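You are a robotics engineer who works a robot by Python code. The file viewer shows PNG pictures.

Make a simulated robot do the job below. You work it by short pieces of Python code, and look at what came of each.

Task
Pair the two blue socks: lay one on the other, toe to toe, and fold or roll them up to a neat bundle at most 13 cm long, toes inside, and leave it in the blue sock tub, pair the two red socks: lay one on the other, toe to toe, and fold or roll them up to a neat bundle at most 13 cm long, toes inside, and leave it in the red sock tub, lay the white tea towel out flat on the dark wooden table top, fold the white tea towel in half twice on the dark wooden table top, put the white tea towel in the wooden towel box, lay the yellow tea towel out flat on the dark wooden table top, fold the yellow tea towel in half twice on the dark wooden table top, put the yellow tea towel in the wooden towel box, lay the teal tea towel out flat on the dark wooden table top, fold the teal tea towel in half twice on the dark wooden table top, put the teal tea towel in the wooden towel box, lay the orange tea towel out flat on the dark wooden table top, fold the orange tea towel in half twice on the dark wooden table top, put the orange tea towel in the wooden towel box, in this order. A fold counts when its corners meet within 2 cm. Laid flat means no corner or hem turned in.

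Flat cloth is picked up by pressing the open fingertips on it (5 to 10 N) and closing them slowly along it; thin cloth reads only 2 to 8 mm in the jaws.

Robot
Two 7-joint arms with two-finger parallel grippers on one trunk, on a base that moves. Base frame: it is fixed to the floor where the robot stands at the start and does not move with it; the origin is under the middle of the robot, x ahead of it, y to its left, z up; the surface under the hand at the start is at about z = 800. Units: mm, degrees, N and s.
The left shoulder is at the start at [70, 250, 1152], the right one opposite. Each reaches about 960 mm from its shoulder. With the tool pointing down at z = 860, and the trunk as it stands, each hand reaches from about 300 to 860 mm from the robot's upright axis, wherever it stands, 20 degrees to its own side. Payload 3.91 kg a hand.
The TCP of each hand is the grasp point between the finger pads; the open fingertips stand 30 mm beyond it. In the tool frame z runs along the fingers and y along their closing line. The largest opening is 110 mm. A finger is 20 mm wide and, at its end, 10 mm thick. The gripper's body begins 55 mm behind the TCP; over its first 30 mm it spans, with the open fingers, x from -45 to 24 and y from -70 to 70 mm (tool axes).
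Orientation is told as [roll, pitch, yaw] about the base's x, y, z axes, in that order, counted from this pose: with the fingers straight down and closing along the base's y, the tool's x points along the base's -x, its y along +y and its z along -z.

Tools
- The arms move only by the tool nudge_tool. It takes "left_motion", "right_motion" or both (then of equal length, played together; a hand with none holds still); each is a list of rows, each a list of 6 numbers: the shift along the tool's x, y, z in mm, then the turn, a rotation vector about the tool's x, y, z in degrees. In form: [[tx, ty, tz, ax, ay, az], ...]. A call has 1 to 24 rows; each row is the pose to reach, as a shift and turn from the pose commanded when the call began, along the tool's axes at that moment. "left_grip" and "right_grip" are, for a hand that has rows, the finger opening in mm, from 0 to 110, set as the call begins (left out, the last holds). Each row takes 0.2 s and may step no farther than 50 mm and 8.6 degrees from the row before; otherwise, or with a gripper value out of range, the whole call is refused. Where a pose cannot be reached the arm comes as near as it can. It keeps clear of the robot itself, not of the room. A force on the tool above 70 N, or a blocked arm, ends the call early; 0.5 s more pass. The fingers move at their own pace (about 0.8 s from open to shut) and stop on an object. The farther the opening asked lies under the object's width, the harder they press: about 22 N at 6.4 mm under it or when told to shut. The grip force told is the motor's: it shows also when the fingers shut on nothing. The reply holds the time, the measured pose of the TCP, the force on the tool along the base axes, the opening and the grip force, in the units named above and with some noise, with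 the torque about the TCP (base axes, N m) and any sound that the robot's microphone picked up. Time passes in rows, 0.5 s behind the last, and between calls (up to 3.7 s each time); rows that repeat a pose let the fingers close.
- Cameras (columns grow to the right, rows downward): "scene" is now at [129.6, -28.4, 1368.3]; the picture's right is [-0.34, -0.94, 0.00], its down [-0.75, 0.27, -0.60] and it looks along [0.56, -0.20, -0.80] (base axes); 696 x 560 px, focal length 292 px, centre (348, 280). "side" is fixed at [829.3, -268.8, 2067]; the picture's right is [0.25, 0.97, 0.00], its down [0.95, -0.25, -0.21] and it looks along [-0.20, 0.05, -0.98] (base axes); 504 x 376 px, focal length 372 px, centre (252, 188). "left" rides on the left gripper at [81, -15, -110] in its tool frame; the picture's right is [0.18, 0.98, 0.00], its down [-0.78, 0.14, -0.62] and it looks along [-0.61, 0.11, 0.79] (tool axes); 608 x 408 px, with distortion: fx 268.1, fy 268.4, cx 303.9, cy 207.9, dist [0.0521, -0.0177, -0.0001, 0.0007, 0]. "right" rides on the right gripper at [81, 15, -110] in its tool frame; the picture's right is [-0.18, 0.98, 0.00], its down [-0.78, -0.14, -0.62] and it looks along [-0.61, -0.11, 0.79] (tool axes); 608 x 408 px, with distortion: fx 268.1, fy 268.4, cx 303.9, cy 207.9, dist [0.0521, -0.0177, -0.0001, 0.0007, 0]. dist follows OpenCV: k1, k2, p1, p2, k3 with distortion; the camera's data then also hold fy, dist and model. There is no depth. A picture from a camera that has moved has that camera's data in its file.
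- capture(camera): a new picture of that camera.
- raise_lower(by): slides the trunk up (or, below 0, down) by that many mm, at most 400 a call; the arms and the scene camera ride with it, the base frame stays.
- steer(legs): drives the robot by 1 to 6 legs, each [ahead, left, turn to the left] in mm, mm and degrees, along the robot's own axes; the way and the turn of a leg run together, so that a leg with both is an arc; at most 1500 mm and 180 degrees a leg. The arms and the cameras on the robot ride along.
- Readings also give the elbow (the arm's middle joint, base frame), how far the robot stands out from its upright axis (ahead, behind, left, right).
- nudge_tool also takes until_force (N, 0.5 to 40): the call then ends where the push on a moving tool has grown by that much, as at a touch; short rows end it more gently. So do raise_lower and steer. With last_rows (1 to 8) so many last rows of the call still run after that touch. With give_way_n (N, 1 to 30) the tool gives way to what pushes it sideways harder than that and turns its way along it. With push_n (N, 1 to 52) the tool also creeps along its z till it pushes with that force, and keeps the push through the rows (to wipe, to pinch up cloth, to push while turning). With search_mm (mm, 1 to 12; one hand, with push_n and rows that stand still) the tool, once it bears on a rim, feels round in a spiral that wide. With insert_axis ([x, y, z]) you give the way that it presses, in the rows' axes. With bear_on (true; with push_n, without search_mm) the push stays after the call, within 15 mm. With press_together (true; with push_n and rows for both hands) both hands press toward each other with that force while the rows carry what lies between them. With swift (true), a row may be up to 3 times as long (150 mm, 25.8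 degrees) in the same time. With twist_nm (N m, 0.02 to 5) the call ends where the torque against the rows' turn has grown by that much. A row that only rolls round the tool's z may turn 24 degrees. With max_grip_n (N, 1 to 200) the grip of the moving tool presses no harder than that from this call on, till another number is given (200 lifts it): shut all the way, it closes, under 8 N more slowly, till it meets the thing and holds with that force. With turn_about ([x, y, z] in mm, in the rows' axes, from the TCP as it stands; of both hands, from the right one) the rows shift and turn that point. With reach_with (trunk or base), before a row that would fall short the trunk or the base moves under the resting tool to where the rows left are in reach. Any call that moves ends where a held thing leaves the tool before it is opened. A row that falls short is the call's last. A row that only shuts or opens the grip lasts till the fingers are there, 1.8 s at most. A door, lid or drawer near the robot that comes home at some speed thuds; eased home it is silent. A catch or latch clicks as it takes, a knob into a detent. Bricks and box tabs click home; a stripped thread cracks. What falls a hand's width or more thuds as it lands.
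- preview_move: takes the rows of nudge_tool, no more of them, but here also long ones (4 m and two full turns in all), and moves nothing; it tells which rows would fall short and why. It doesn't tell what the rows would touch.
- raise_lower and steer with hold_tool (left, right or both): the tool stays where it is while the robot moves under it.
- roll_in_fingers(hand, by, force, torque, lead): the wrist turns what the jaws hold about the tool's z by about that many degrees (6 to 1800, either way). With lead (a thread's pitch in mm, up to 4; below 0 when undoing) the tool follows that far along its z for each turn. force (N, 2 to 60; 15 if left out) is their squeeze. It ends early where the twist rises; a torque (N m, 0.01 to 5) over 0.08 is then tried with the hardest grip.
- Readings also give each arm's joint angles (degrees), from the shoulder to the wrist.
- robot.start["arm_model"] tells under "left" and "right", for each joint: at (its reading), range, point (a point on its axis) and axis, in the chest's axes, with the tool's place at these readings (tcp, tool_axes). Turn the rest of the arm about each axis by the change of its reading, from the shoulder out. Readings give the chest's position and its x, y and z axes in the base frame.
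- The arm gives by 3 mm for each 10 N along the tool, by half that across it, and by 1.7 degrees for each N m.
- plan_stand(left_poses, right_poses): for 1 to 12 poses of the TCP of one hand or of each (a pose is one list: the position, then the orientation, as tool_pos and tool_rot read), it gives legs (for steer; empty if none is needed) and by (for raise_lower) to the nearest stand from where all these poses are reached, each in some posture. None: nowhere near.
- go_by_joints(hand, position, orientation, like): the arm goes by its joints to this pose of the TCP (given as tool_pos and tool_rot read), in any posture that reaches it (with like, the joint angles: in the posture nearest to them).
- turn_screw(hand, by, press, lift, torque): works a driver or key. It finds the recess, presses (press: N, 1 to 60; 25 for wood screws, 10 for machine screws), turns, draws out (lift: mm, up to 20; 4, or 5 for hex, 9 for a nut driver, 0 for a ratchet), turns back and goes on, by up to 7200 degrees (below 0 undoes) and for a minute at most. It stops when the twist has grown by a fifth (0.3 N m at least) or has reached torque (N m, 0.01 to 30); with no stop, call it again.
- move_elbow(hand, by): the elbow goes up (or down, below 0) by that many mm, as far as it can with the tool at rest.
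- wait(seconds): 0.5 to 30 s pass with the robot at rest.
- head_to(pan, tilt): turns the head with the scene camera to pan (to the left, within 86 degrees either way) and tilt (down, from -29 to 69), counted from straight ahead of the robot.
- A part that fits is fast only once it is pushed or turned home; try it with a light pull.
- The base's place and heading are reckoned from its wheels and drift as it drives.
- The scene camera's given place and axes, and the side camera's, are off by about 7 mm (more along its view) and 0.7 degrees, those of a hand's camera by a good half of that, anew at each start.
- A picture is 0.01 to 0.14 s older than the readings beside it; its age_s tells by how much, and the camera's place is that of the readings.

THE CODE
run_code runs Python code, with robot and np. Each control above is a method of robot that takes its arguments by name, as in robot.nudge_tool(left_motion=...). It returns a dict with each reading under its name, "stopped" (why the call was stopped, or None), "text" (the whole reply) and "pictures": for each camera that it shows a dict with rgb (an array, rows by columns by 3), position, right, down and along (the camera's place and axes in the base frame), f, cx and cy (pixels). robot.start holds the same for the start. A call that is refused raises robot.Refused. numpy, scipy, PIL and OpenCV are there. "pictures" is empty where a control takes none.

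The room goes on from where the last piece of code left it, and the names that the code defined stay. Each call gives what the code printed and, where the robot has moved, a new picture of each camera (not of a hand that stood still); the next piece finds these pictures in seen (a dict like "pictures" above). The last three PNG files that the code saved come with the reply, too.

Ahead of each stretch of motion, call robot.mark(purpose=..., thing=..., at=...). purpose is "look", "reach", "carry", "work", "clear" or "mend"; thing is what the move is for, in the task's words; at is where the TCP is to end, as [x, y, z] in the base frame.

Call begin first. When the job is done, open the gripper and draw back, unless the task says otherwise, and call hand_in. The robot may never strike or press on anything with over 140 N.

Request:
begin()

```text
The code runs in /workdir/runs/start0.
time: 0.0
left_tool_pos: [646.0, -4.0, 1065.3]
left_tool_rot: [-0.1, 0.2, 0.5]
left_wrist_force: [0.0, 0.0, 0.0]
left_moment: [0.0, 0.0, 0.0]
left_gripper_width: 110.0
left_finger_force: 0.1
left_joint angles: [97.7, 12.5, -85.7, 75.4, 95.9, -97.5, 64.0]
left_elbow: [460.9, 316.9, 1206.9]
right_tool_pos: [461.9, -344.3, 1134.6]
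right_tool_rot: [0.3, 0.1, -0.2]
right_wrist_force: [0.0, 0.0, 0.0]
right_moment: [0.0, 0.0, 0.0]
right_gripper_width: 110.0
right_finger_force: 0.0
right_joint angles: [-18.9, 126.2, 30.1, 117.4, -56.5, 80.1, -139.7]
right_elbow: [165.9, -567.3, 1378.1]
trunk travel left (down, up): [-587.0, 353.0]
robot x, y, heading: [1.0, -0.1, 0.1]
stands out: [700.0, 290.0, 390.0, 660.0]
chest position: [4.5, -1.4, 1152.0]
chest axes: [[1.0, 0.0, -0.0038], [0.0, 1.0, 0.0013], [0.0038, -0.0013, 1.0]]
head pan, tilt: [-19.6, 53.0]
at 0 s; pictures: scene, right, left, side
```

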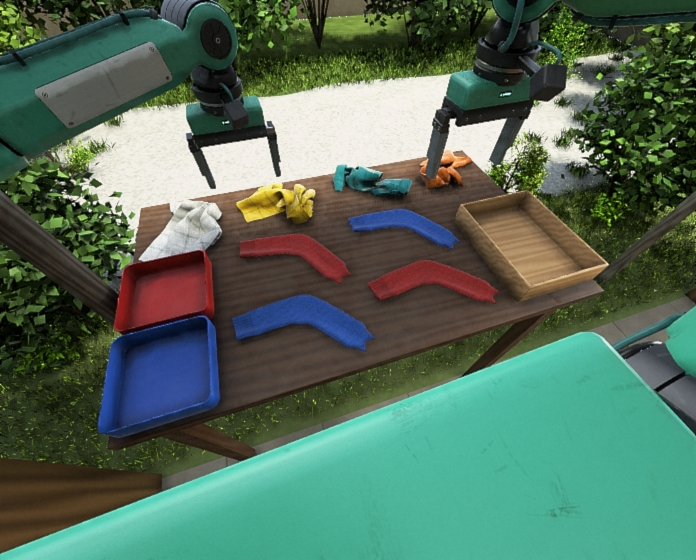

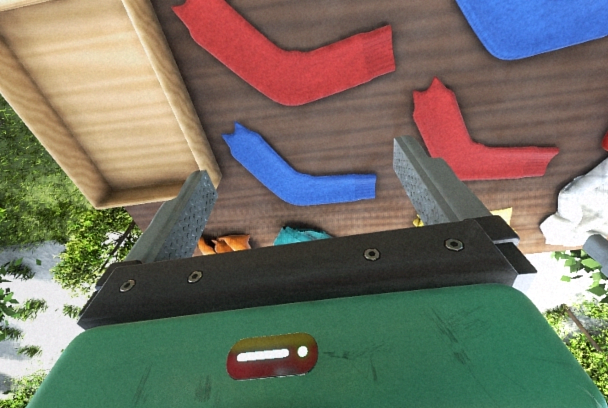

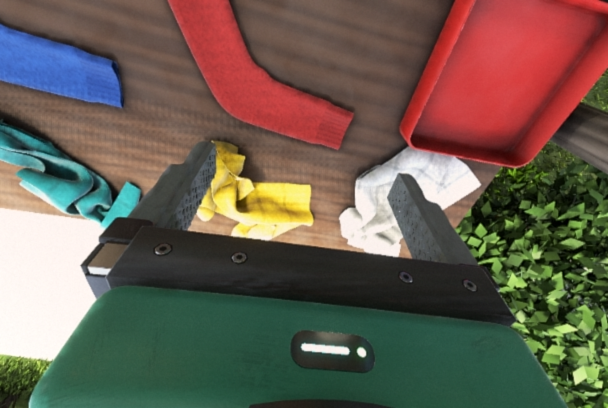

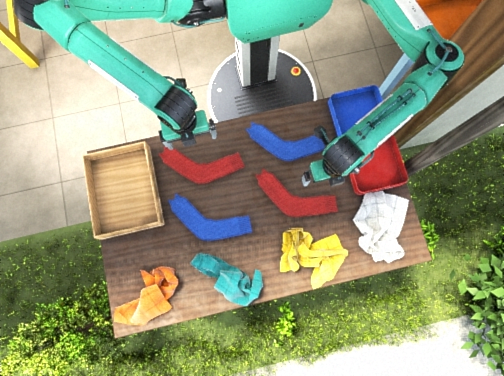

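```python
import numpy as np, cv2
from PIL import Image
S=robot.start
print(S.keys())
for k,v in S['pictures'].items():
    print(k,{a:(b if a!='rgb' else b.shape) for a,b in v.items()})
print(S['arm_model'])
def save(p,name,sc=2,box=None):
    im=p['rgb'] if isinstance(p,dict) else p
    if box: im=im[box[1]:box[3],box[0]:box[2]]
    im=cv2.resize(im,None,fx=sc,fy=sc,interpolation=cv2.INTER_CUBIC)
    Image.fromarray(im).save(name)
save(S['pictures']['side'],'a.png',4,(70,70,450,350))
save(S['pictures']['scene'],'b.png',3,(80,130,620,470))
import os;print(os.listdir('.'))
```

```text
dict_keys(['stopped', 'text', 'time', 'left_tool_pos', 'left_tool_rot', 'left_wrist_force', 'left_moment', 'left_gripper_width', 'left_finger_force', 'left_joint angles', 'left_elbow', 'right_tool_pos', 'right_tool_rot', 'right_wrist_force', 'right_moment', 'right_gripper_width', 'right_finger_force', 'right_joint angles', 'right_elbow', 'trunk travel left (down, up)', 'robot x, y, heading', 'stands out', 'chest position', 'chest axes', 'head pan, tilt', 'pictures', 'arm_model'])
scene {'position': array([ 129.6,  -28.4, 1368.3]), 'right': array([-0.3355, -0.942 ,  0.    ]), 'down': array([-0.7546,  0.2688, -0.5986]), 'along': array([ 0.5639, -0.2009, -0.8011]), 'f': 291.7, 'cx': 348.0, 'cy': 280.0, 'age_s': 0.023, 'rgb': (560, 696, 3)}
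right {'position': array([ 380. , -329.7, 1246.5]), 'right': array([0.1817, 0.9834, 0.0064]), 'down': array([ 0.7758, -0.1473,  0.6135]), 'along': array([ 0.6042, -0.1065, -0.7897]), 'f': 268.1, 'cx': 303.9, 'cy': 207.9, 'fy': 268.4, 'dist': array([ 0.0521, -0.0177, -0.0001,  0.0007,  0.    ]), 'model': 'radial', 'age_s': 0.037, 'rgb': (408, 608, 3)}
left {'position': array([ 565.6,  -20.7, 1175.1]), 'right': array([-0.1862,  0.9825,  0.0011]), 'down': array([0.7765, 0.1465, 0.6128]), 'along': array([ 0.602 ,  0.115 , -0.7902]), 'f': 268.1, 'cx': 303.9, 'cy': 207.9, 'fy': 268.4, 'dist': array([ 0.0521, -0.0177, -0.0001,  0.0007,  0.    ]), 'model': 'radial', 'age_s': 0.04, 'rgb': (408, 608, 3)}
side {'position': array([ 829.3, -268.8, 2067. ]), 'right': array([0.2536, 0.9673, 0.    ]), 'down': array([ 0.9461, -0.248 , -0.2083]), 'along': array([-0.2015,  0.0528, -0.9781]), 'f': 371.8, 'cx': 252.0, 'cy': 188.0, 'age_s': 0.079, 'rgb': (376, 504, 3)}
{'left': {'at': [97.68, 12.53, -85.68, 75.43, 95.85, -97.49, 64.03], 'range': [[-66.0, 170.0], [-23.0, 147.0], [-147.0, 147.0], [2.0, 144.0], [-164.0, 164.0], [-115.0, 115.0], [-172.0, 172.0]], 'point': [[65.6, 175.9, 0.4], [65.6, 251.5, 0.3], [181.7, 277.6, 16.3], [456.5, 318.9, 55.9], [526.4, 223.0, 74.1], [637.2, -0.3, 108.2], [637.5, -0.5, 53.2]], 'axis': [[0.0, -1.0, 0.0013], [-0.1374, 0.0013, 0.9905], [-0.9669, -0.2172, -0.1339], [0.1532, -0.0748, -0.9854], [-0.4407, 0.8873, -0.1359], [-0.8955, -0.4451, -0.002], [-0.0042, 0.0041, 1.0]], 'slides': [False, False, False, False, False, False, False], 'tcp': [638.0, -1.1, -81.8], 'tool_axes': [[-1.0, -0.008, -0.0042], [-0.008, 1.0, -0.0041], [0.0042, -0.0041, -1.0]]}, 'right': {'at': [-18.92, 126.23, 30.11, 117.44, -56.51, 80.15, -139.72], 'range': [[-66.0, 170.0], [-23.0, 147.0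], [-147.0, 147.0], [2.0, 144.0], [-164.0, 164.0], [-115.0, 115.0], [-172.0, 172.0]], 'point': [[65.6, -172.9, 0.8], [65.6, -248.5, 0.9], [88.4, -345.2, 68.2], [160.5, -564.9, 227.4], [262.0, -501.3, 218.8], [451.9, -341.6, 177.3], [452.3, -341.5, 122.3]], 'axis': [[0.0, -1.0, 0.0013], [-0.9472, 0.0004, 0.3207], [0.1896, -0.8059, 0.5609], [-0.2514, 0.5124, 0.8211], [0.755, 0.6347, -0.1649], [-0.6438, 0.7652, -0.0026], [0.0065, 0.002, -1.0]], 'slides': [False, False, False, False, False, False, False], 'tcp': [453.2, -341.3, -12.7], 'tool_axes': [[-1.0, 0.0035, -0.0065], [0.0035, 1.0, 0.0021], [0.0065, 0.002, -1.0]]}}
['now.json', '.link', '.new', 'a.png', '.mark', '.shown', 'printed.txt', 'pics', 'b.png']
at 0 s; pictures: a.png, b.png
```

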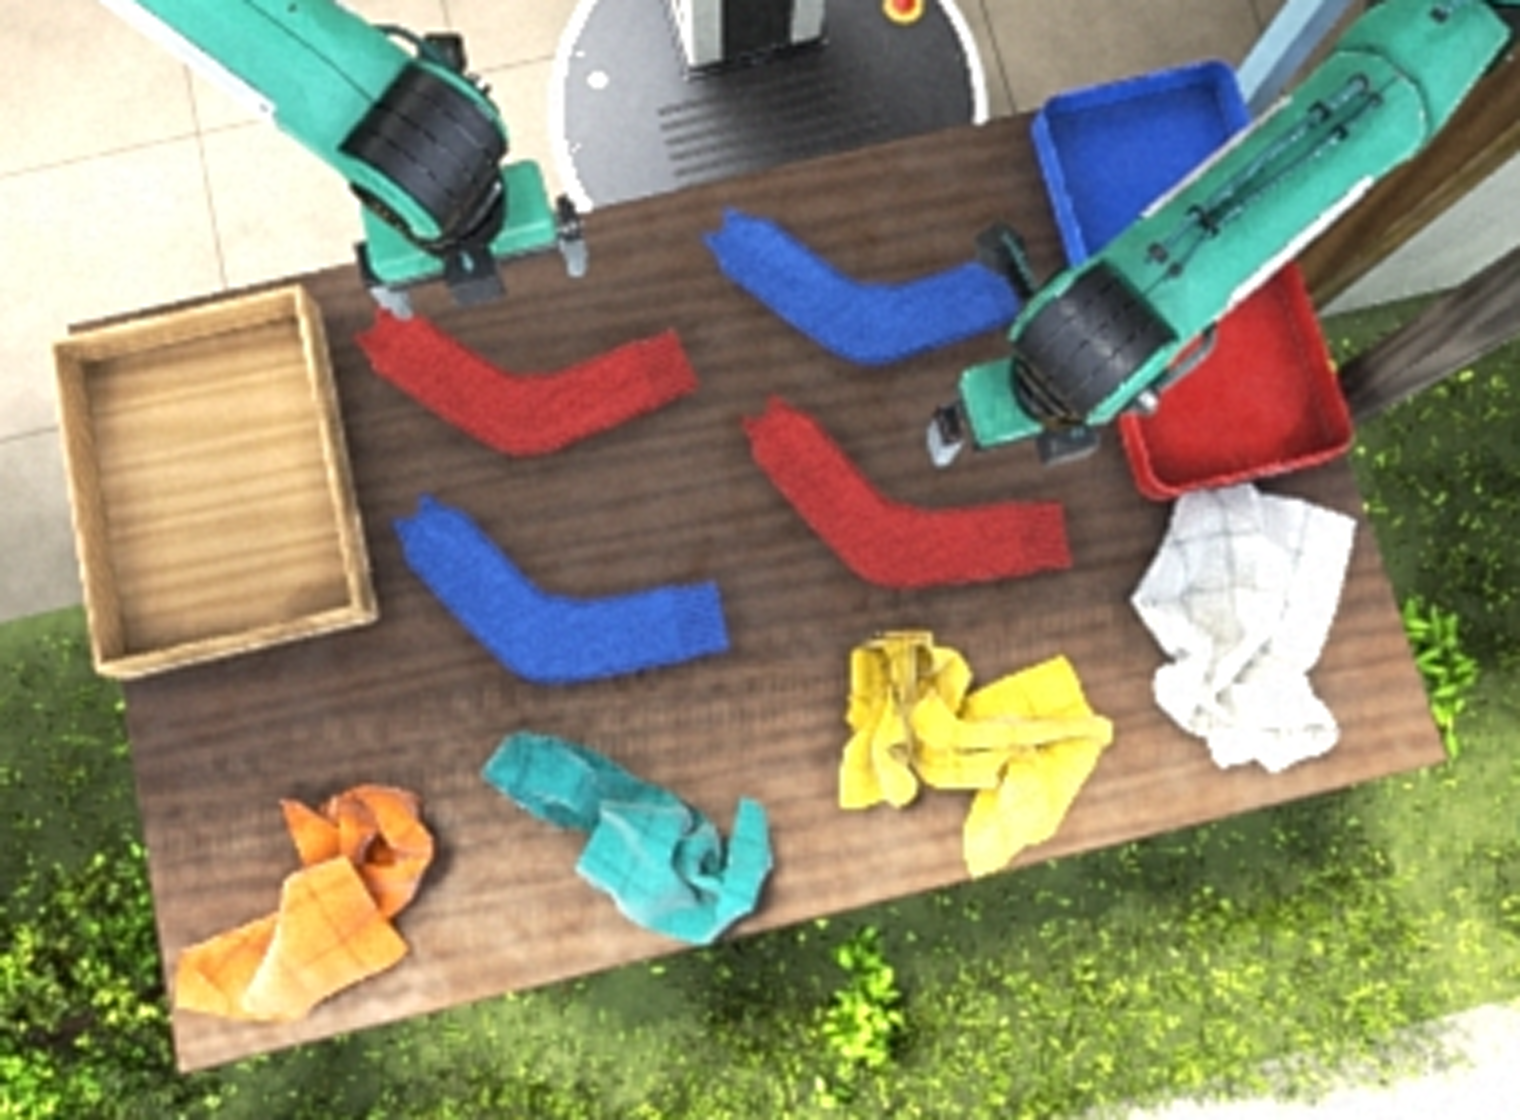

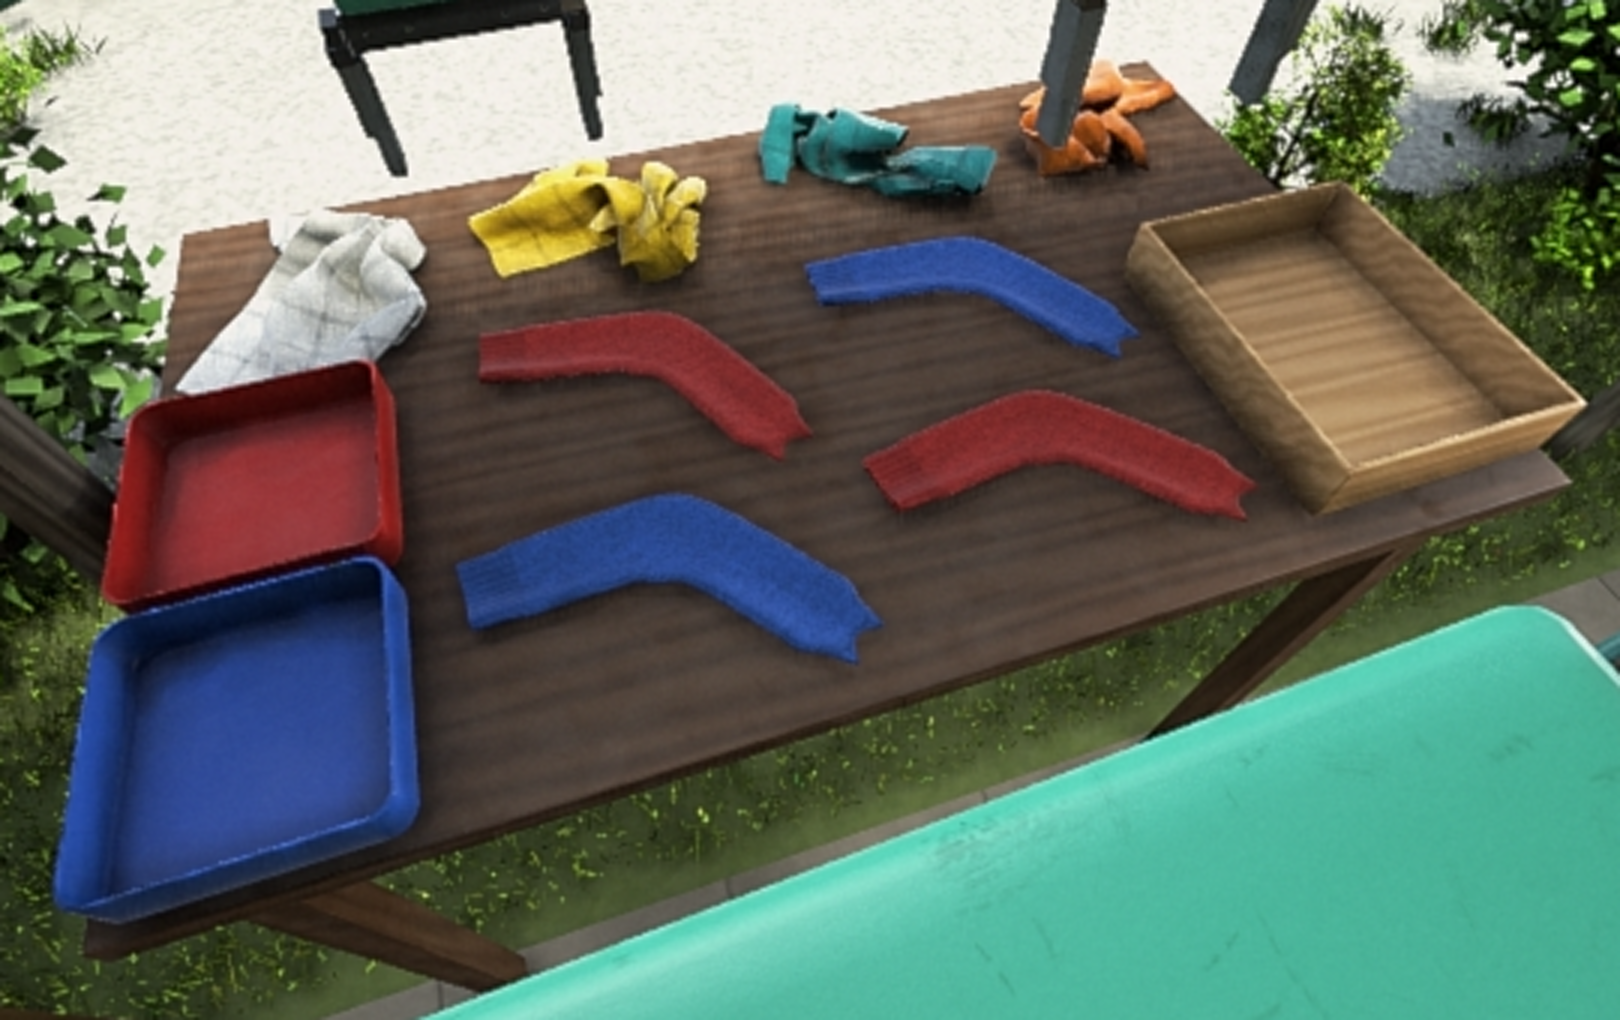

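```python
from scipy.spatial.transform import Rotation as Rot, Slerp
def proj(p,P):
    P=np.asarray(P,float); d=P-p['position']
    X=d@p['right'];Y=d@p['down'];Z=d@p['along']
    x=X/Z;y=Y/Z
    if 'dist' in p:
        k1,k2,p1,p2,k3=p['dist'];r2=x*x+y*y
        f=1+k1*r2+k2*r2**2+k3*r2**3
        xd=x*f+2*p1*x*y+p2*(r2+2*x*x);yd=y*f+p1*(r2+2*y*y)+2*p2*x*y
        bad=(r2>3.2)
        x,y=xd,yd
        Z=np.where(bad,-1,Z)
    u=p['f']*x+p['cx'];v=p.get('fy',p['f'])*y+p['cy']
    u=np.where(Z>0,u,-1e4)
    return np.stack([u,v],-1)
def ray(p,u,v):
    x=(u-p['cx'])/p['f'];y=(v-p['cy'])/p.get('fy',p['f'])
    if 'dist' in p:
        K=np.array([[p['f'],0,p['cx']],[0,p['fy'],p['cy']],[0,0,1]])
        x,y=cv2.undistortPoints(np.array([[[u,v]]],float),K,np.array(p['dist']))[0,0]
    d=x*p['right']+y*p['down']+p['along']
    return d/np.linalg.norm(d)
def hit(p,u,v,z=800):
    d=ray(p,u,v);return p['position']+d*(z-p['position'][2])/d[2]
def tri(*obs):
    A=np.zeros((3,3));b=np.zeros(3)
    for p,u,v in obs:
        d=ray(p,u,v);M=np.eye(3)-np.outer(d,d);A+=M;b+=M@p['position']
    P=np.linalg.solve(A,b)
    return P,[float(np.linalg.norm(np.cross(P-p['position'],ray(p,u,v)))) for p,u,v in obs]
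def ortho(p,xr=(280,980),yr=(-760,420),z=800,s=1.25,grid=50,gain=None):
    xs=np.arange(xr[1],xr[0],-1/s);ys=np.arange(yr[1],yr[0],-1/s)
    Y,X=np.meshgrid(ys,xs)
    uv=proj(p,np.stack([X,Y,np.full_like(X,z)],-1)).astype(np.float32)
    im=cv2.remap(p['rgb'],uv[...,0],uv[...,1],cv2.INTER_CUBIC)
    if gain: im=np.clip(255*(im/255.)**gain,0,255).astype(np.uint8)
    if grid:
        ov=im.copy()
        for x in range(int(np.ceil(xr[0]/grid))*grid,int(xr[1])+1,grid):
            r=int(round((xr[1]-x)*s));cv2.line(ov,(0,r),(im.shape[1],r),(255,255,255),1)
        for y in range(int(np.ceil(yr[0]/grid))*grid,int(yr[1])+1,grid):
            c=int(round((yr[1]-y)*s));cv2.line(ov,(c,0),(c,im.shape[0]),(255,255,255),1)
        im=cv2.addWeighted(im,.75,ov,.25,0)
        for x in range(int(np.ceil(xr[0]/grid))*grid,int(xr[1])+1,grid):
            r=int(round((xr[1]-x)*s));cv2.putText(im,str(x),(2,r+4),0,.42,(0,0,0),3);cv2.putText(im,str(x),(2,r+4),0,.42,(255,255,0),1)
        for y in range(int(np.ceil(yr[0]/grid))*grid,int(yr[1])+1,grid):
            c=int(round((yr[1]-y)*s));cv2.putText(im,str(y),(c-14,12),0,.42,(0,0,0),3);cv2.putText(im,str(y),(c-14,12),0,.42,(255,255,0),1)
    return im
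def so(p,name,**k): Image.fromarray(ortho(p,**k)).save(name)
P0=S['pictures']
so(P0['side'],'a.png');so(P0['scene'],'b.png');so(P0['right'],'c.png')
```

```text
at 0 s; pictures: a.png, b.png, c.png
```

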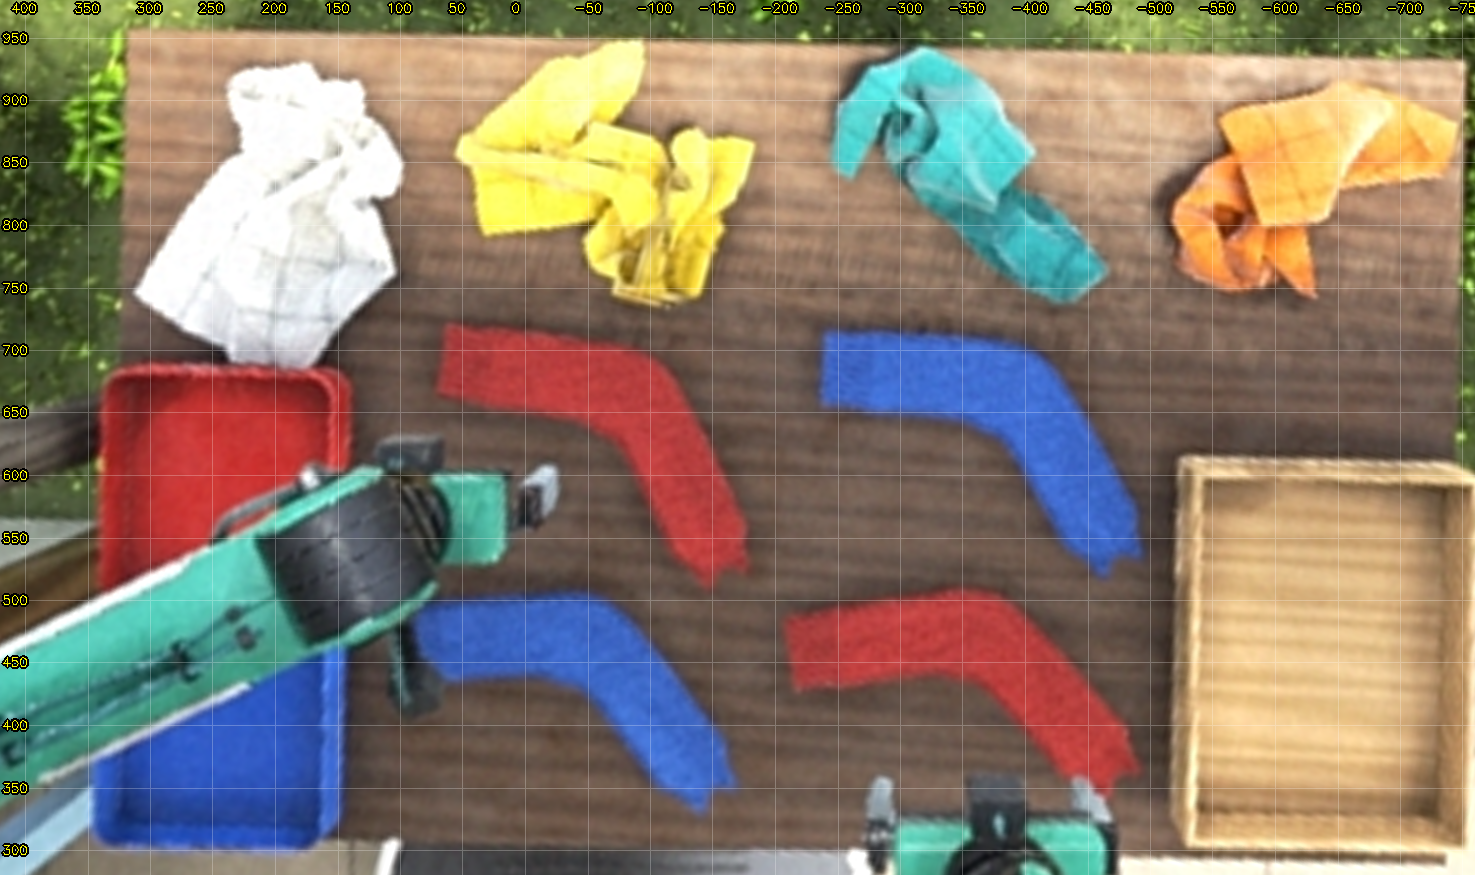

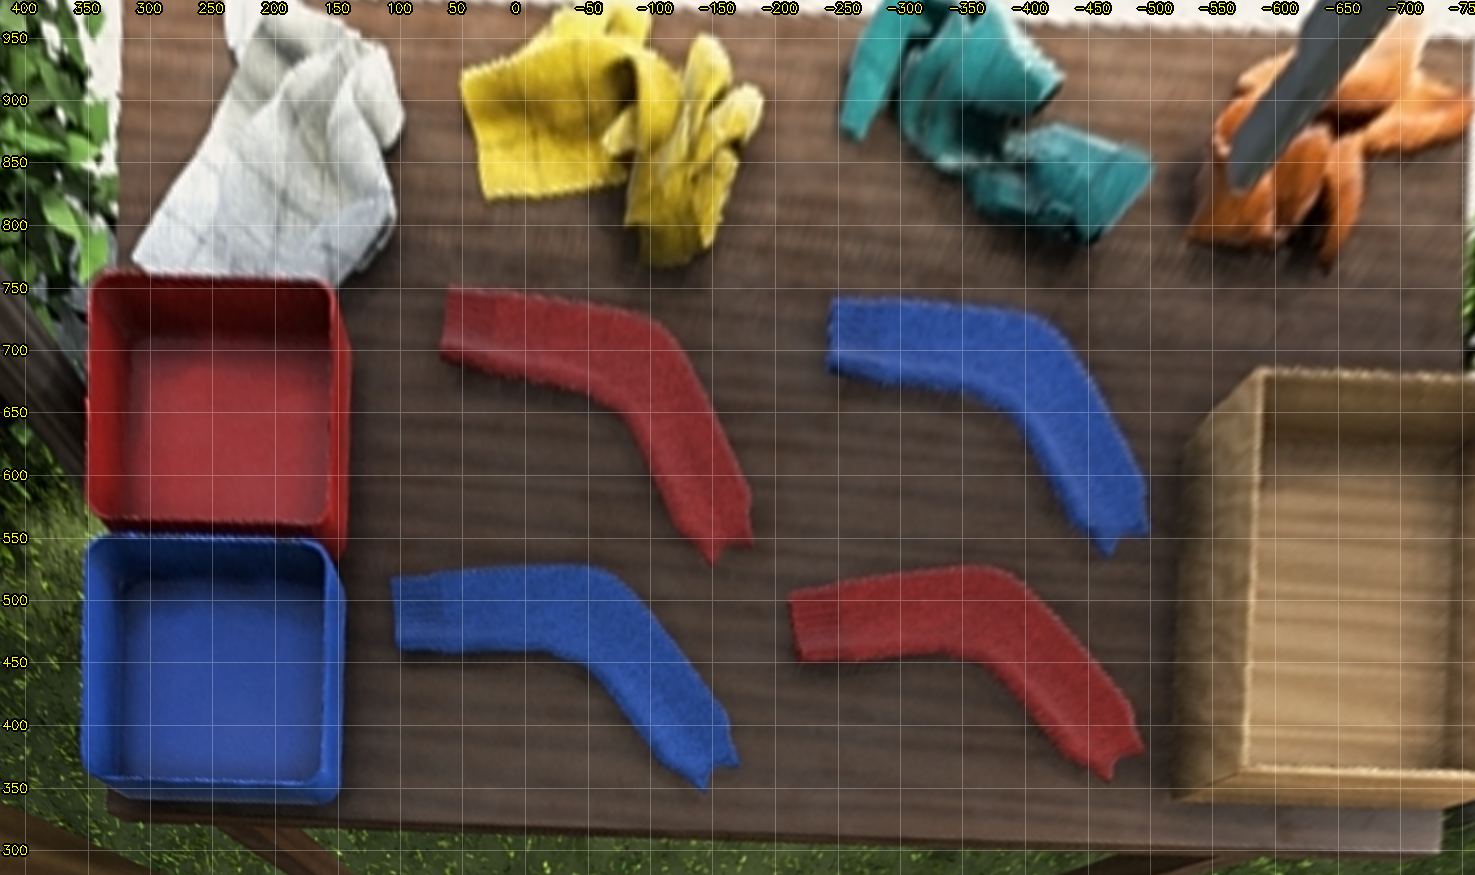

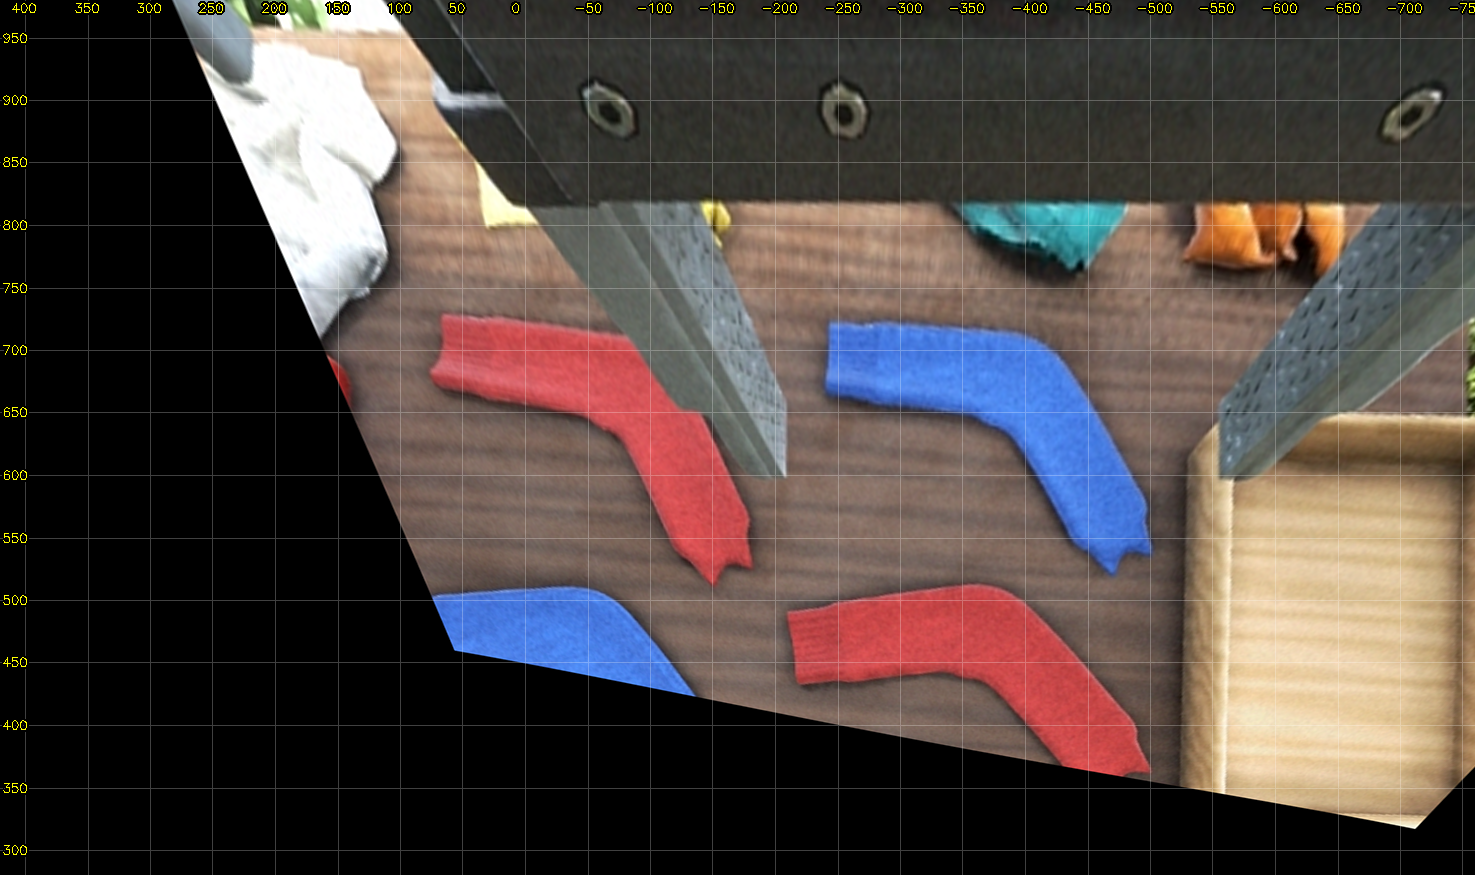

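```python
sc,sd,lc,rc=P0['scene'],P0['side'],P0['left'],P0['right']
save(sd,'a.png',3);save(sc,'b.png',2.2);so(lc,'c.png',xr=(450,980),yr=(-500,420),s=1.6)
```

```text
at 0 s; pictures: a.png, b.png, c.png
```

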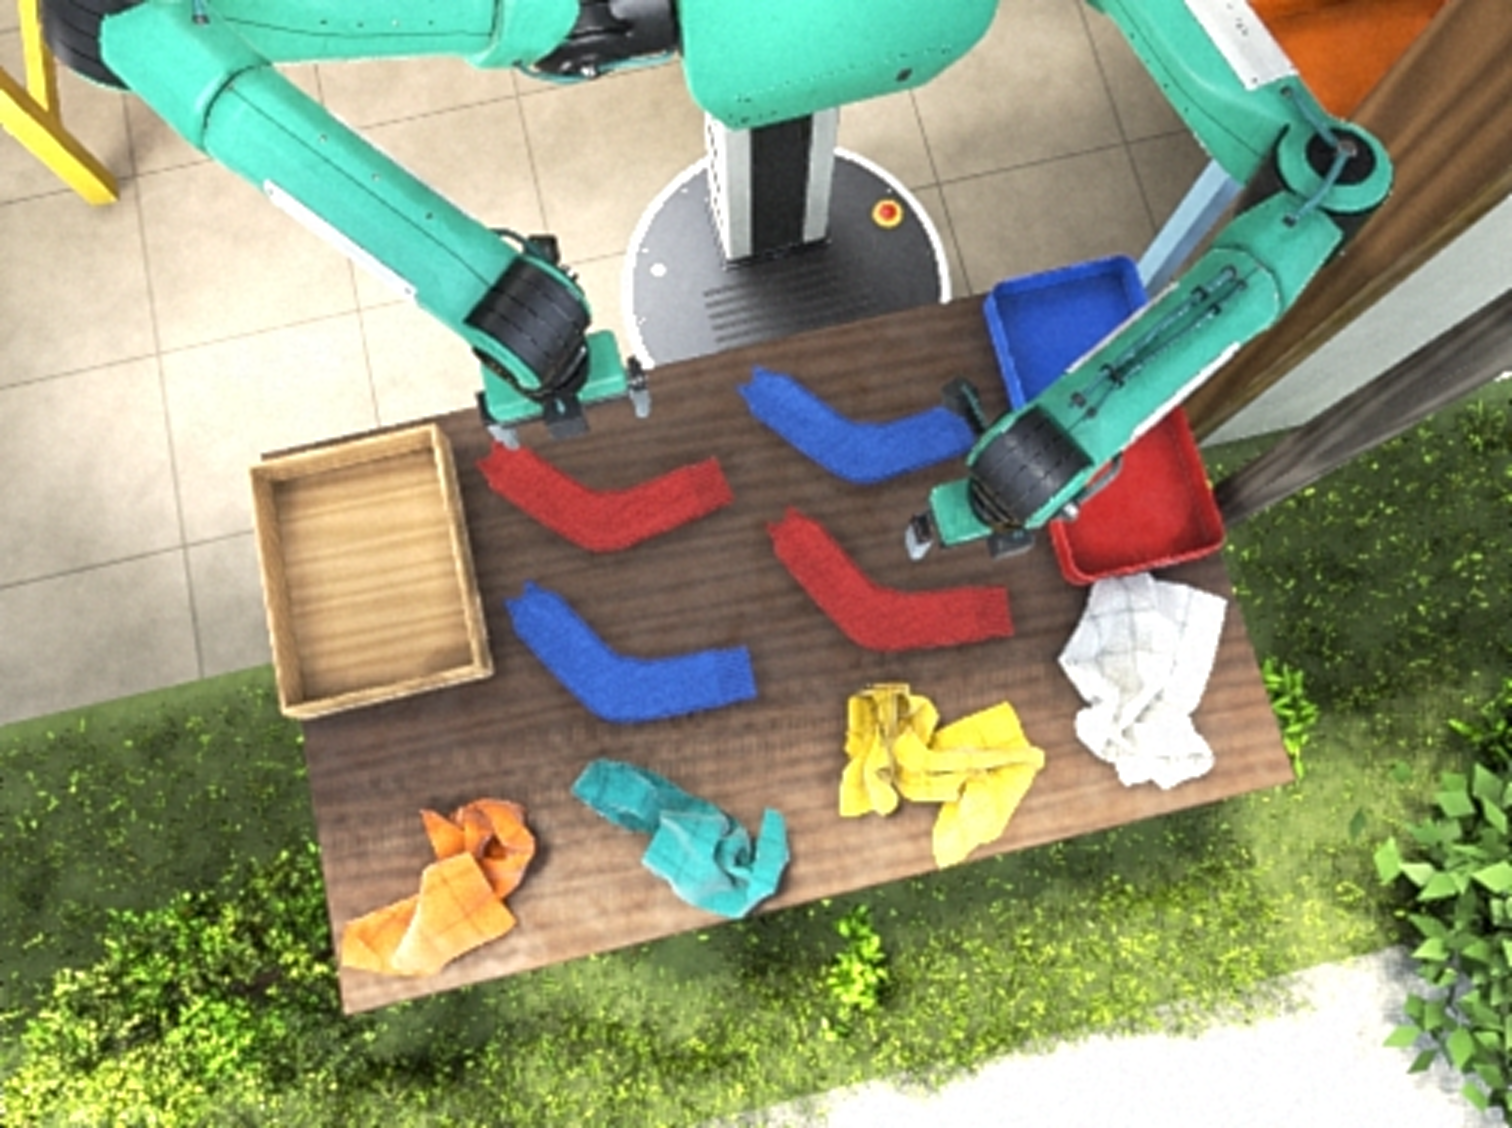

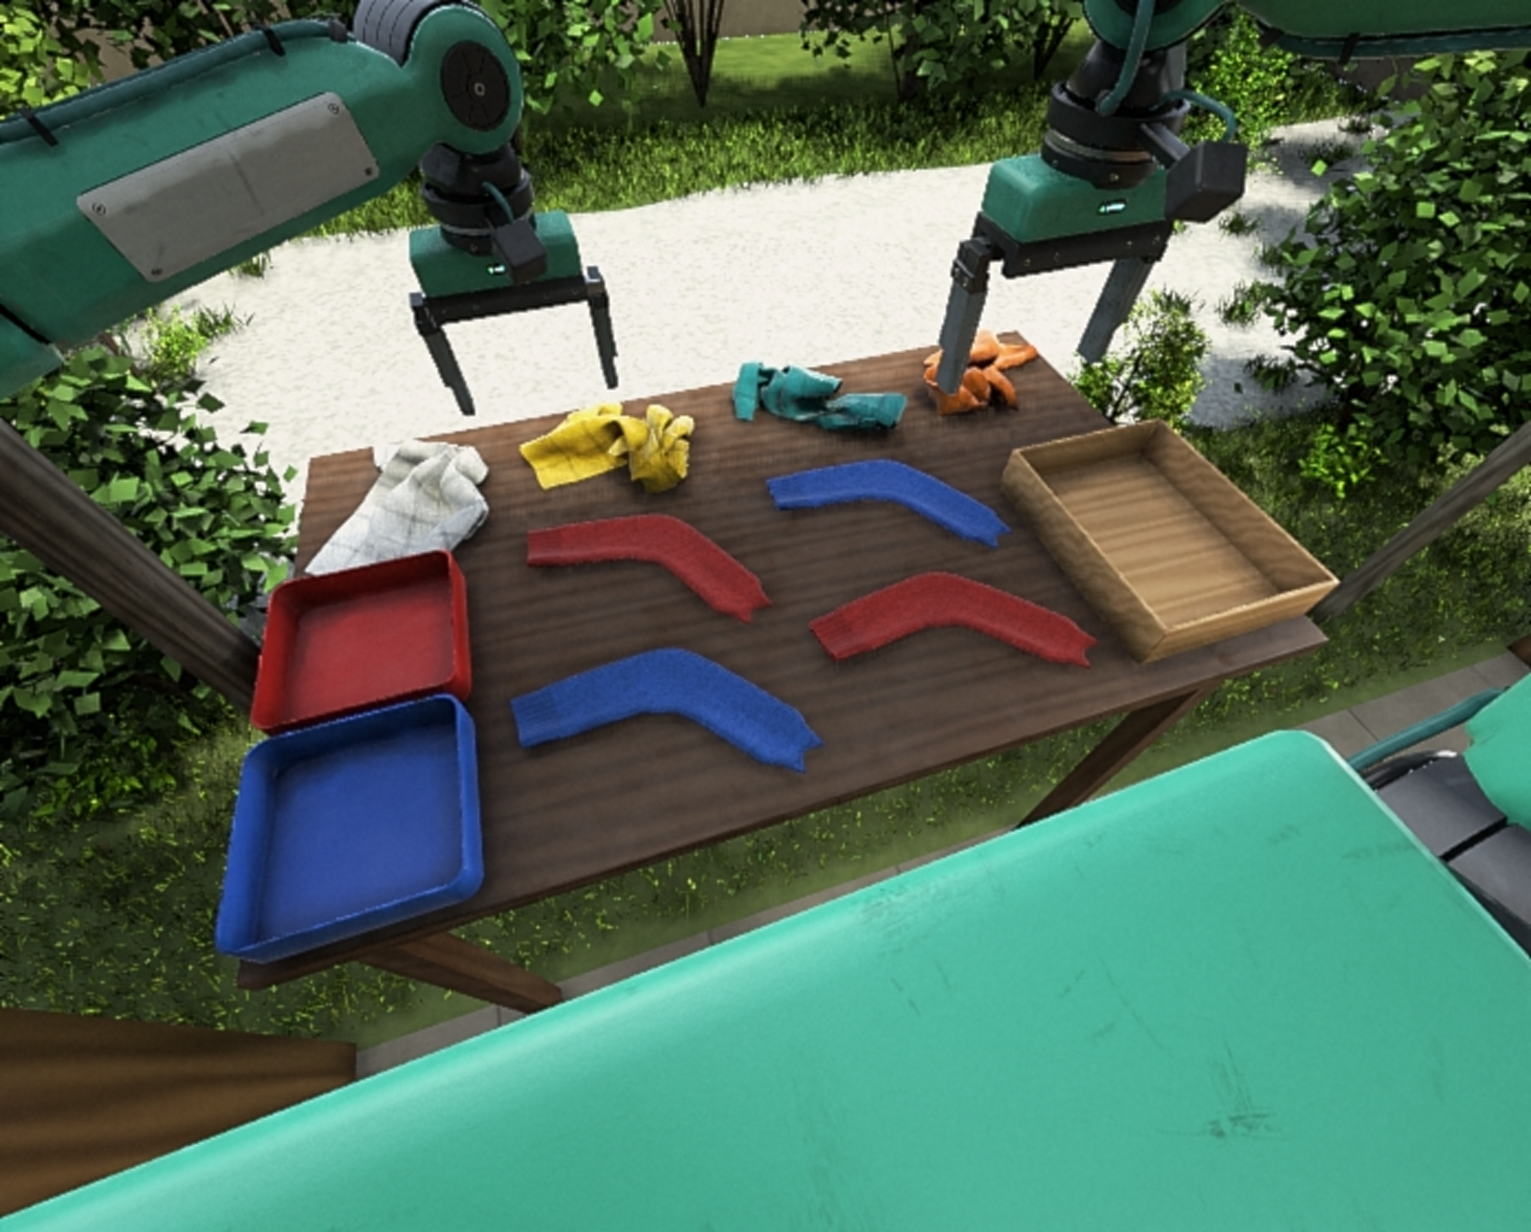

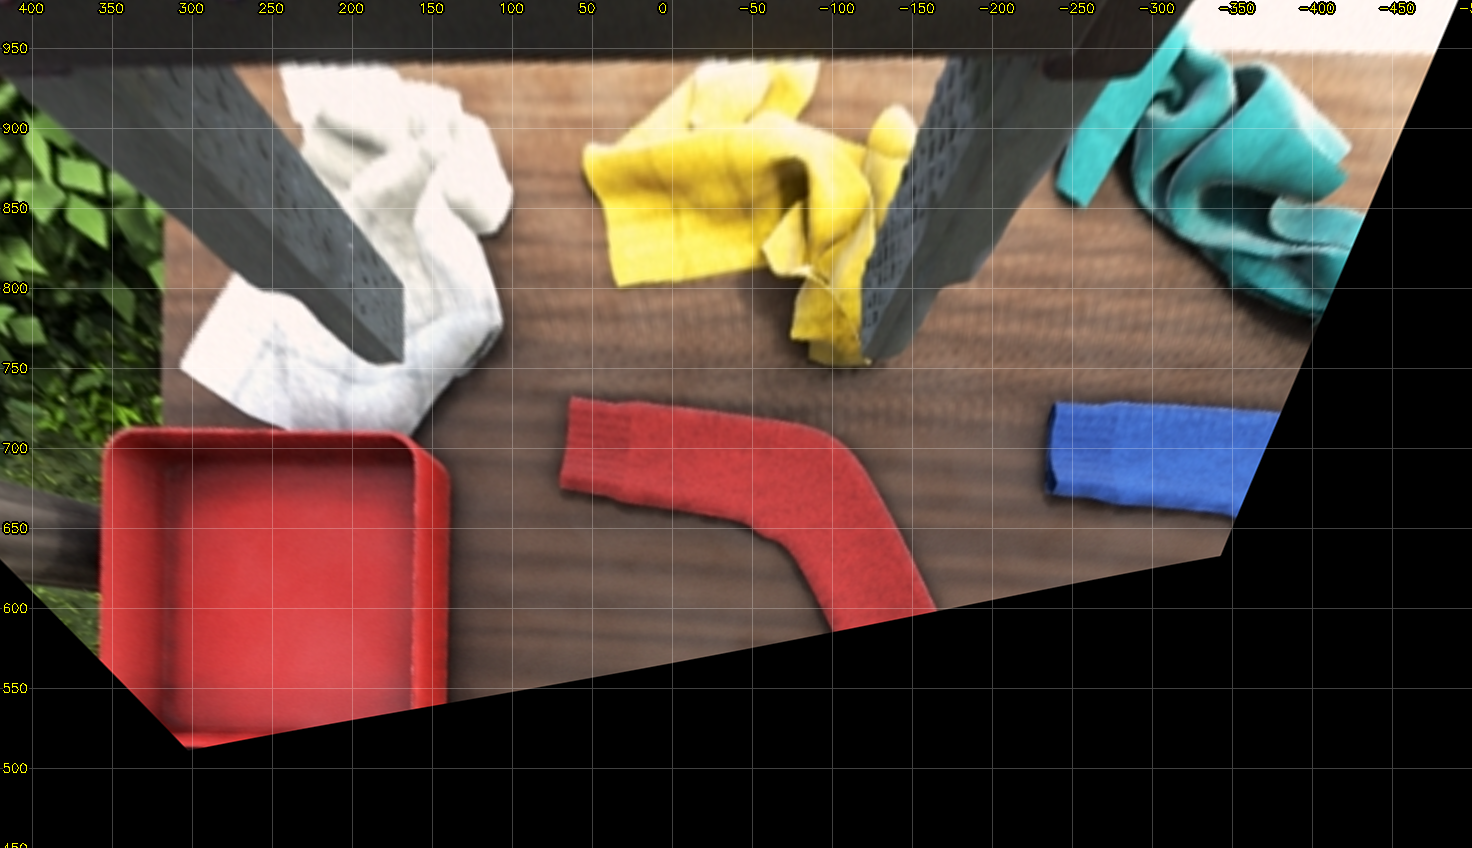

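```python
def px(u,v,s,box=(0,0)): return ((u+.5)/s-.5+box[0],(v+.5)/s-.5+box[1])
def az(o1,o2):
    (p,u,v),(q,a,b)=o1,o2
    d1=ray(p,u,v)[:2];d2=ray(q,a,b)[:2]
    t=np.linalg.solve(np.c_[d1,-d2],q['position'][:2]-p['position'][:2]);return p['position'][:2]+t[0]*d1
print('post',az((sd,*px(1400,405,3)),(sc,*px(100,550,2.2))))
print('brown base', hit(sc,*px(355,1045,2.2),0), hit(sc,*px(355,1085,2.2),0),hit(sd,*px(1205,440,3),0),hit(sd,*px(1340,425,3),0))
print('brown', az((sd,*px(1400,270,3)),(sc,*px(100,1018,2.2))), az((sd,*px(1400,120,3)),(sc,*px(100,1140,2.2))))
def o2(p,c,r,x1=980,y1=420,s=1.25,z=800): return proj(p,[x1-r/s,y1-c/s,z])
from scipy.optimize import least_squares
# features: name -> z guess, obs
F={
'tFL':(800,{'side':px(1447,762,4,(70,70)),'scene':px(184,235,3,(80,130))}),
'tFR':(800,{'side':px(180,1073,4,(70,70)),'scene':px(1146,62,3,(80,130))}),
'tNR':(800,{'side':px(68,327,4,(70,70)),'scene':px(1571,482,3,(80,130))}),
'rF_c1':(807,{'side':o2(sd,447,324),'scene':o2(sc,449,286),'right':o2(rc,443,315),'left':o2(lc,571,397,s=1.6)}),
'rF_t1':(804,{'side':o2(sd,708,588),'scene':o2(sc,713,565),'right':o2(rc,713,586)}),
'rF_t2':(804,{'side':o2(sd,749,571),'scene':o2(sc,753,546),'right':o2(rc,753,567)}),
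'bF_c1':(807,{'side':o2(sd,824,333),'scene':o2(sc,832,297),'right':o2(rc,829,323),'left':o2(lc,1056,402,s=1.6)}),
'bF_t1':(804,{'side':o2(sd,1105,578),'scene':o2(sc,1110,556),'right':o2(rc,1114,576)}),
'bF_t2':(804,{'side':o2(sd,1143,556),'scene':o2(sc,1149,535),'right':o2(rc,1152,554)}),
'rN_c1':(807,{'side':o2(sd,785,618),'scene':o2(sc,789,593),'right':o2(rc,787,612)}),
'rN_t2':(804,{'side':o2(sd,1139,771),'scene':o2(sc,1145,750),'right':o2(rc,1151,771)}),
'bN_t1':(804,{'side':o2(sd,701,815),'scene':o2(sc,706,791)}),
'bN_t2':(804,{'side':o2(sd,738,789),'scene':o2(sc,740,766)}),
'y_c':(802,{'side':o2(sd,481,236),'scene':o2(sc,485,199),'right':o2(rc,486,227),'left':o2(lc,617,286,s=1.6)}),
'w_c':(802,{'side':o2(sd,135,292),'scene':o2(sc,132,259),'left':o2(lc,180,367,s=1.6)}),
}
def corr(p,c):
    q=dict(p);A=np.c_[p['right'],p['down'],p['along']]
    q['position']=p['position']+A@c[:3];B=A@Rot.from_rotvec(np.radians(c[3:])).as_matrix()
    q['right'],q['down'],q['along']=B.T;return q
cams=['side','scene','right','left'];names=list(F)
def res(x):
    r=[];C={k:x[6*i:6*i+6] for i,k in enumerate(cams)};dz=x[24]
    for k in cams:
        f=1 if k in('side','scene') else .6
        r+=list(C[k]/(f*np.array([4,4,7,.5,.5,.5])))
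    r.append(dz/3)
    for j,n in enumerate(names):
        P=x[25+3*j:28+3*j];r.append((P[2]-F[n][0]-dz)/(1 if n[0]=='t' else 3))
        for k,uv in F[n][1].items(): r+=list((proj(corr(P0[k],C[k]),P)-np.array(uv))/.5)
    return np.array(r)
x0=np.r_[np.zeros(25),np.concatenate([hit(sd,*F[n][1]['side'],F[n][0]) for n in names])]
sol=least_squares(res,x0);print(sol.cost,len(sol.fun))
CAL={k:sol.x[6*i:6*i+6] for i,k in enumerate(cams)}
np.set_printoptions(precision=1,suppress=True,linewidth=150)
for k in cams: print(k,np.round(CAL[k],2).tolist())
print(sol.x[24])
for j,n in enumerate(names): print(n,sol.x[25+3*j:28+3*j])
```

```text
post [643.32719636 360.12821304]
brown base [ 4.43137649e+02  6.34990653e+02 -2.27373675e-13] [381.7037795  633.51514567   0.        ] [384.03763118 746.79636231   0.        ] [ 421.74751461 1011.233977      0.        ]
brown [429.56591265 615.65156392] [311.03337833 580.72180643]
14.21560038483939 126
side [0.98, 0.87, -2.97, -0.24, -0.12, -0.01]
scene [0.59, 2.39, -3.1, -0.43, 0.31, -0.58]
right [1.79, 0.7, 5.77, -0.27, 0.2, -0.09]
left [-1.49, -0.57, -6.96, 0.04, -0.23, 0.37]
-0.7030600631919399
tFL [964.7 315.8 799.1]
tFR [ 938.8 -756.8  799.2]
tNR [ 293.8 -740.6  799. ]
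rF_c1 [726.2  59.1 807.8]
rF_t1 [ 515.6 -150.7  802.5]
rF_t2 [ 530.3 -182.6  803.4]
bF_c1 [ 721.4 -242.2  806.9]
bF_t1 [ 524.3 -467.   803.6]
bF_t2 [ 541.6 -497.2  803.6]
rN_c1 [ 493.8 -210.6  805.7]
rN_t2 [ 370.7 -495.5  805.1]
bN_t1 [ 336.  -145.8  804.7]
bN_t2 [ 356.4 -173.5  803.6]
y_c [798.7  30.6 802.9]
w_c [751.4 308.7 800.2]
at 0 s; pictures: none, as the robot has not moved
```

```python
R0=np.diag([-1.,1,-1])
def RM(rpy): return Rot.from_euler('xyz',rpy,degrees=True).as_matrix()@R0
def RPY(R): return Rot.from_matrix(R@R0).as_euler('xyz',degrees=True)
def ori(yaw=0,tilt=0,toward=0):
    # yaw of the hand; fingers lean by tilt so that their tips point toward azimuth 'toward'
    a=np.radians(toward);ax=np.array([np.sin(a),-np.cos(a),0])
    return Rot.from_rotvec(ax*np.radians(tilt)).as_matrix()@RM([0,0,yaw])
ST={k:v for k,v in S.items() if k!='pictures'}
LOG=[]
def upd(r):
    for k,v in r.items():
        if k!='pictures': ST[k]=v
    LOG.append(r);return r
def pose(h): return np.array(ST[h+'_tool_pos'],float),RM(ST[h+'_tool_rot'])
def tip(h): p,R=pose(h);return p+30*R[:,2]
def brief(r=None):
    print('t',ST['time'],'stopped',ST['stopped'])
    for h in('left','right'):
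        print(' ',h,'tcp',np.array(ST[h+'_tool_pos']),'tip',tip(h),'rot',np.array(ST[h+'_tool_rot']),'F',np.array(ST[h+'_wrist_force']),'w',ST[h+'_gripper_width'],'g',ST[h+'_finger_force'],'\n      q',np.array(ST[h+'_joint angles']),'el',np.array(ST[h+'_elbow']))
AM=S['arm_model']
def chest():
    return np.array(ST['chest position'],float),np.array(ST['chest axes'],float).T
def fk(h,q,ch=None):
    m=AM[h];T=np.eye(4);pts=[];axs=[]
    for i in range(7):
        a=np.array(m['axis'][i]);a=a/np.linalg.norm(a);p=np.array(m['point'][i])
        pts.append(T[:3,:3]@p+T[:3,3]);axs.append(T[:3,:3]@a)
        Ri=Rot.from_rotvec(a*np.radians(q[i]-m['at'][i])).as_matrix();Ti=np.eye(4);Ti[:3,:3]=Ri;Ti[:3,3]=p-Ri@p;T=T@Ti
    c,C=ch or chest()
    P=C@(T[:3,:3]@np.array(m['tcp'])+T[:3,3])+c;R=C@T[:3,:3]@np.array(m['tool_axes']).T
    return P,R,np.array(pts)@C.T+c,np.array(axs)@C.T
for h in('left','right'):
    P,R,pts,_=fk(h,ST[h+'_joint angles']);print(P,RPY(R),pts[3],pts[5],np.linalg.norm(pts[3]-pts[1]),np.linalg.norm(pts[5]-pts[3]),np.linalg.norm(P-pts[5]))
def rows_for(h,poses,base=None):
    p0,Rr=base or pose(h)
    return [list(map(float,np.r_[Rr.T@(np.array(p)-p0),Rot.from_matrix(Rr.T@R).as_rotvec(degrees=True)])) for p,R in poses]
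r=robot.preview_move(left_motion=rows_for('left',[([690,-270,880],ori(0))]),right_motion=rows_for('right',[([560,-465,880],ori(45))]))
print(r)
```

```text
[ 642.1   -2.6 1067.8] [-0.2  0.   0.4] [ 461.2  317.2 1206.7] [ 642.1   -2.1 1257.8] 400.5482941328151 370.51001974298435 190.0049007466707
[ 458.  -342.8 1137.3] [ 0.3 -0.2 -0.3] [ 165.7 -566.7 1377.9] [ 457.2 -343.6 1327.3] 400.5229607209838 370.5233722604285 190.00621648585206
{'stopped': None, 'text': 'left hand would fall short: row 1 (row 1: joint 2 at its end (1 is at the shoulder); short by 81.0 mm and 0.0 degrees; no clear posture reaches the last pose from here; it does with the base 71.0 mm ahead and -71.0 to the left; with reach_with the robot looks for a place from which the rows are in reach)\nright hand would fall short: row 1 (row 1: joint 1, 7 at its end (1 is at the shoulder); short by 107.0 mm and 17.0 degrees; another posture of the arm reaches the last pose; with reach_with the robot looks for a place from which the rows are in reach)', 'left hand would fall short': 'row 1 (row 1: joint 2 at its end (1 is at the shoulder); short by 81.0 mm and 0.0 degrees; no clear posture reaches the last pose from here; it does with the base 71.0 mm ahead and -71.0 to the left; with reach_with the robot looks for a place from which the rows are in reach)', 'right hand would fall short': 'row 1 (row 1: joint 1, 7 at its end (1 is at the shoulder); short by 107.0 mm and 17.0 degrees; another posture of the arm reaches the last pose; with reach_with the robot looks for a place from which the rows are in reach)', 'pictures': {}}
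at 0 s; pictures: scene, side
```

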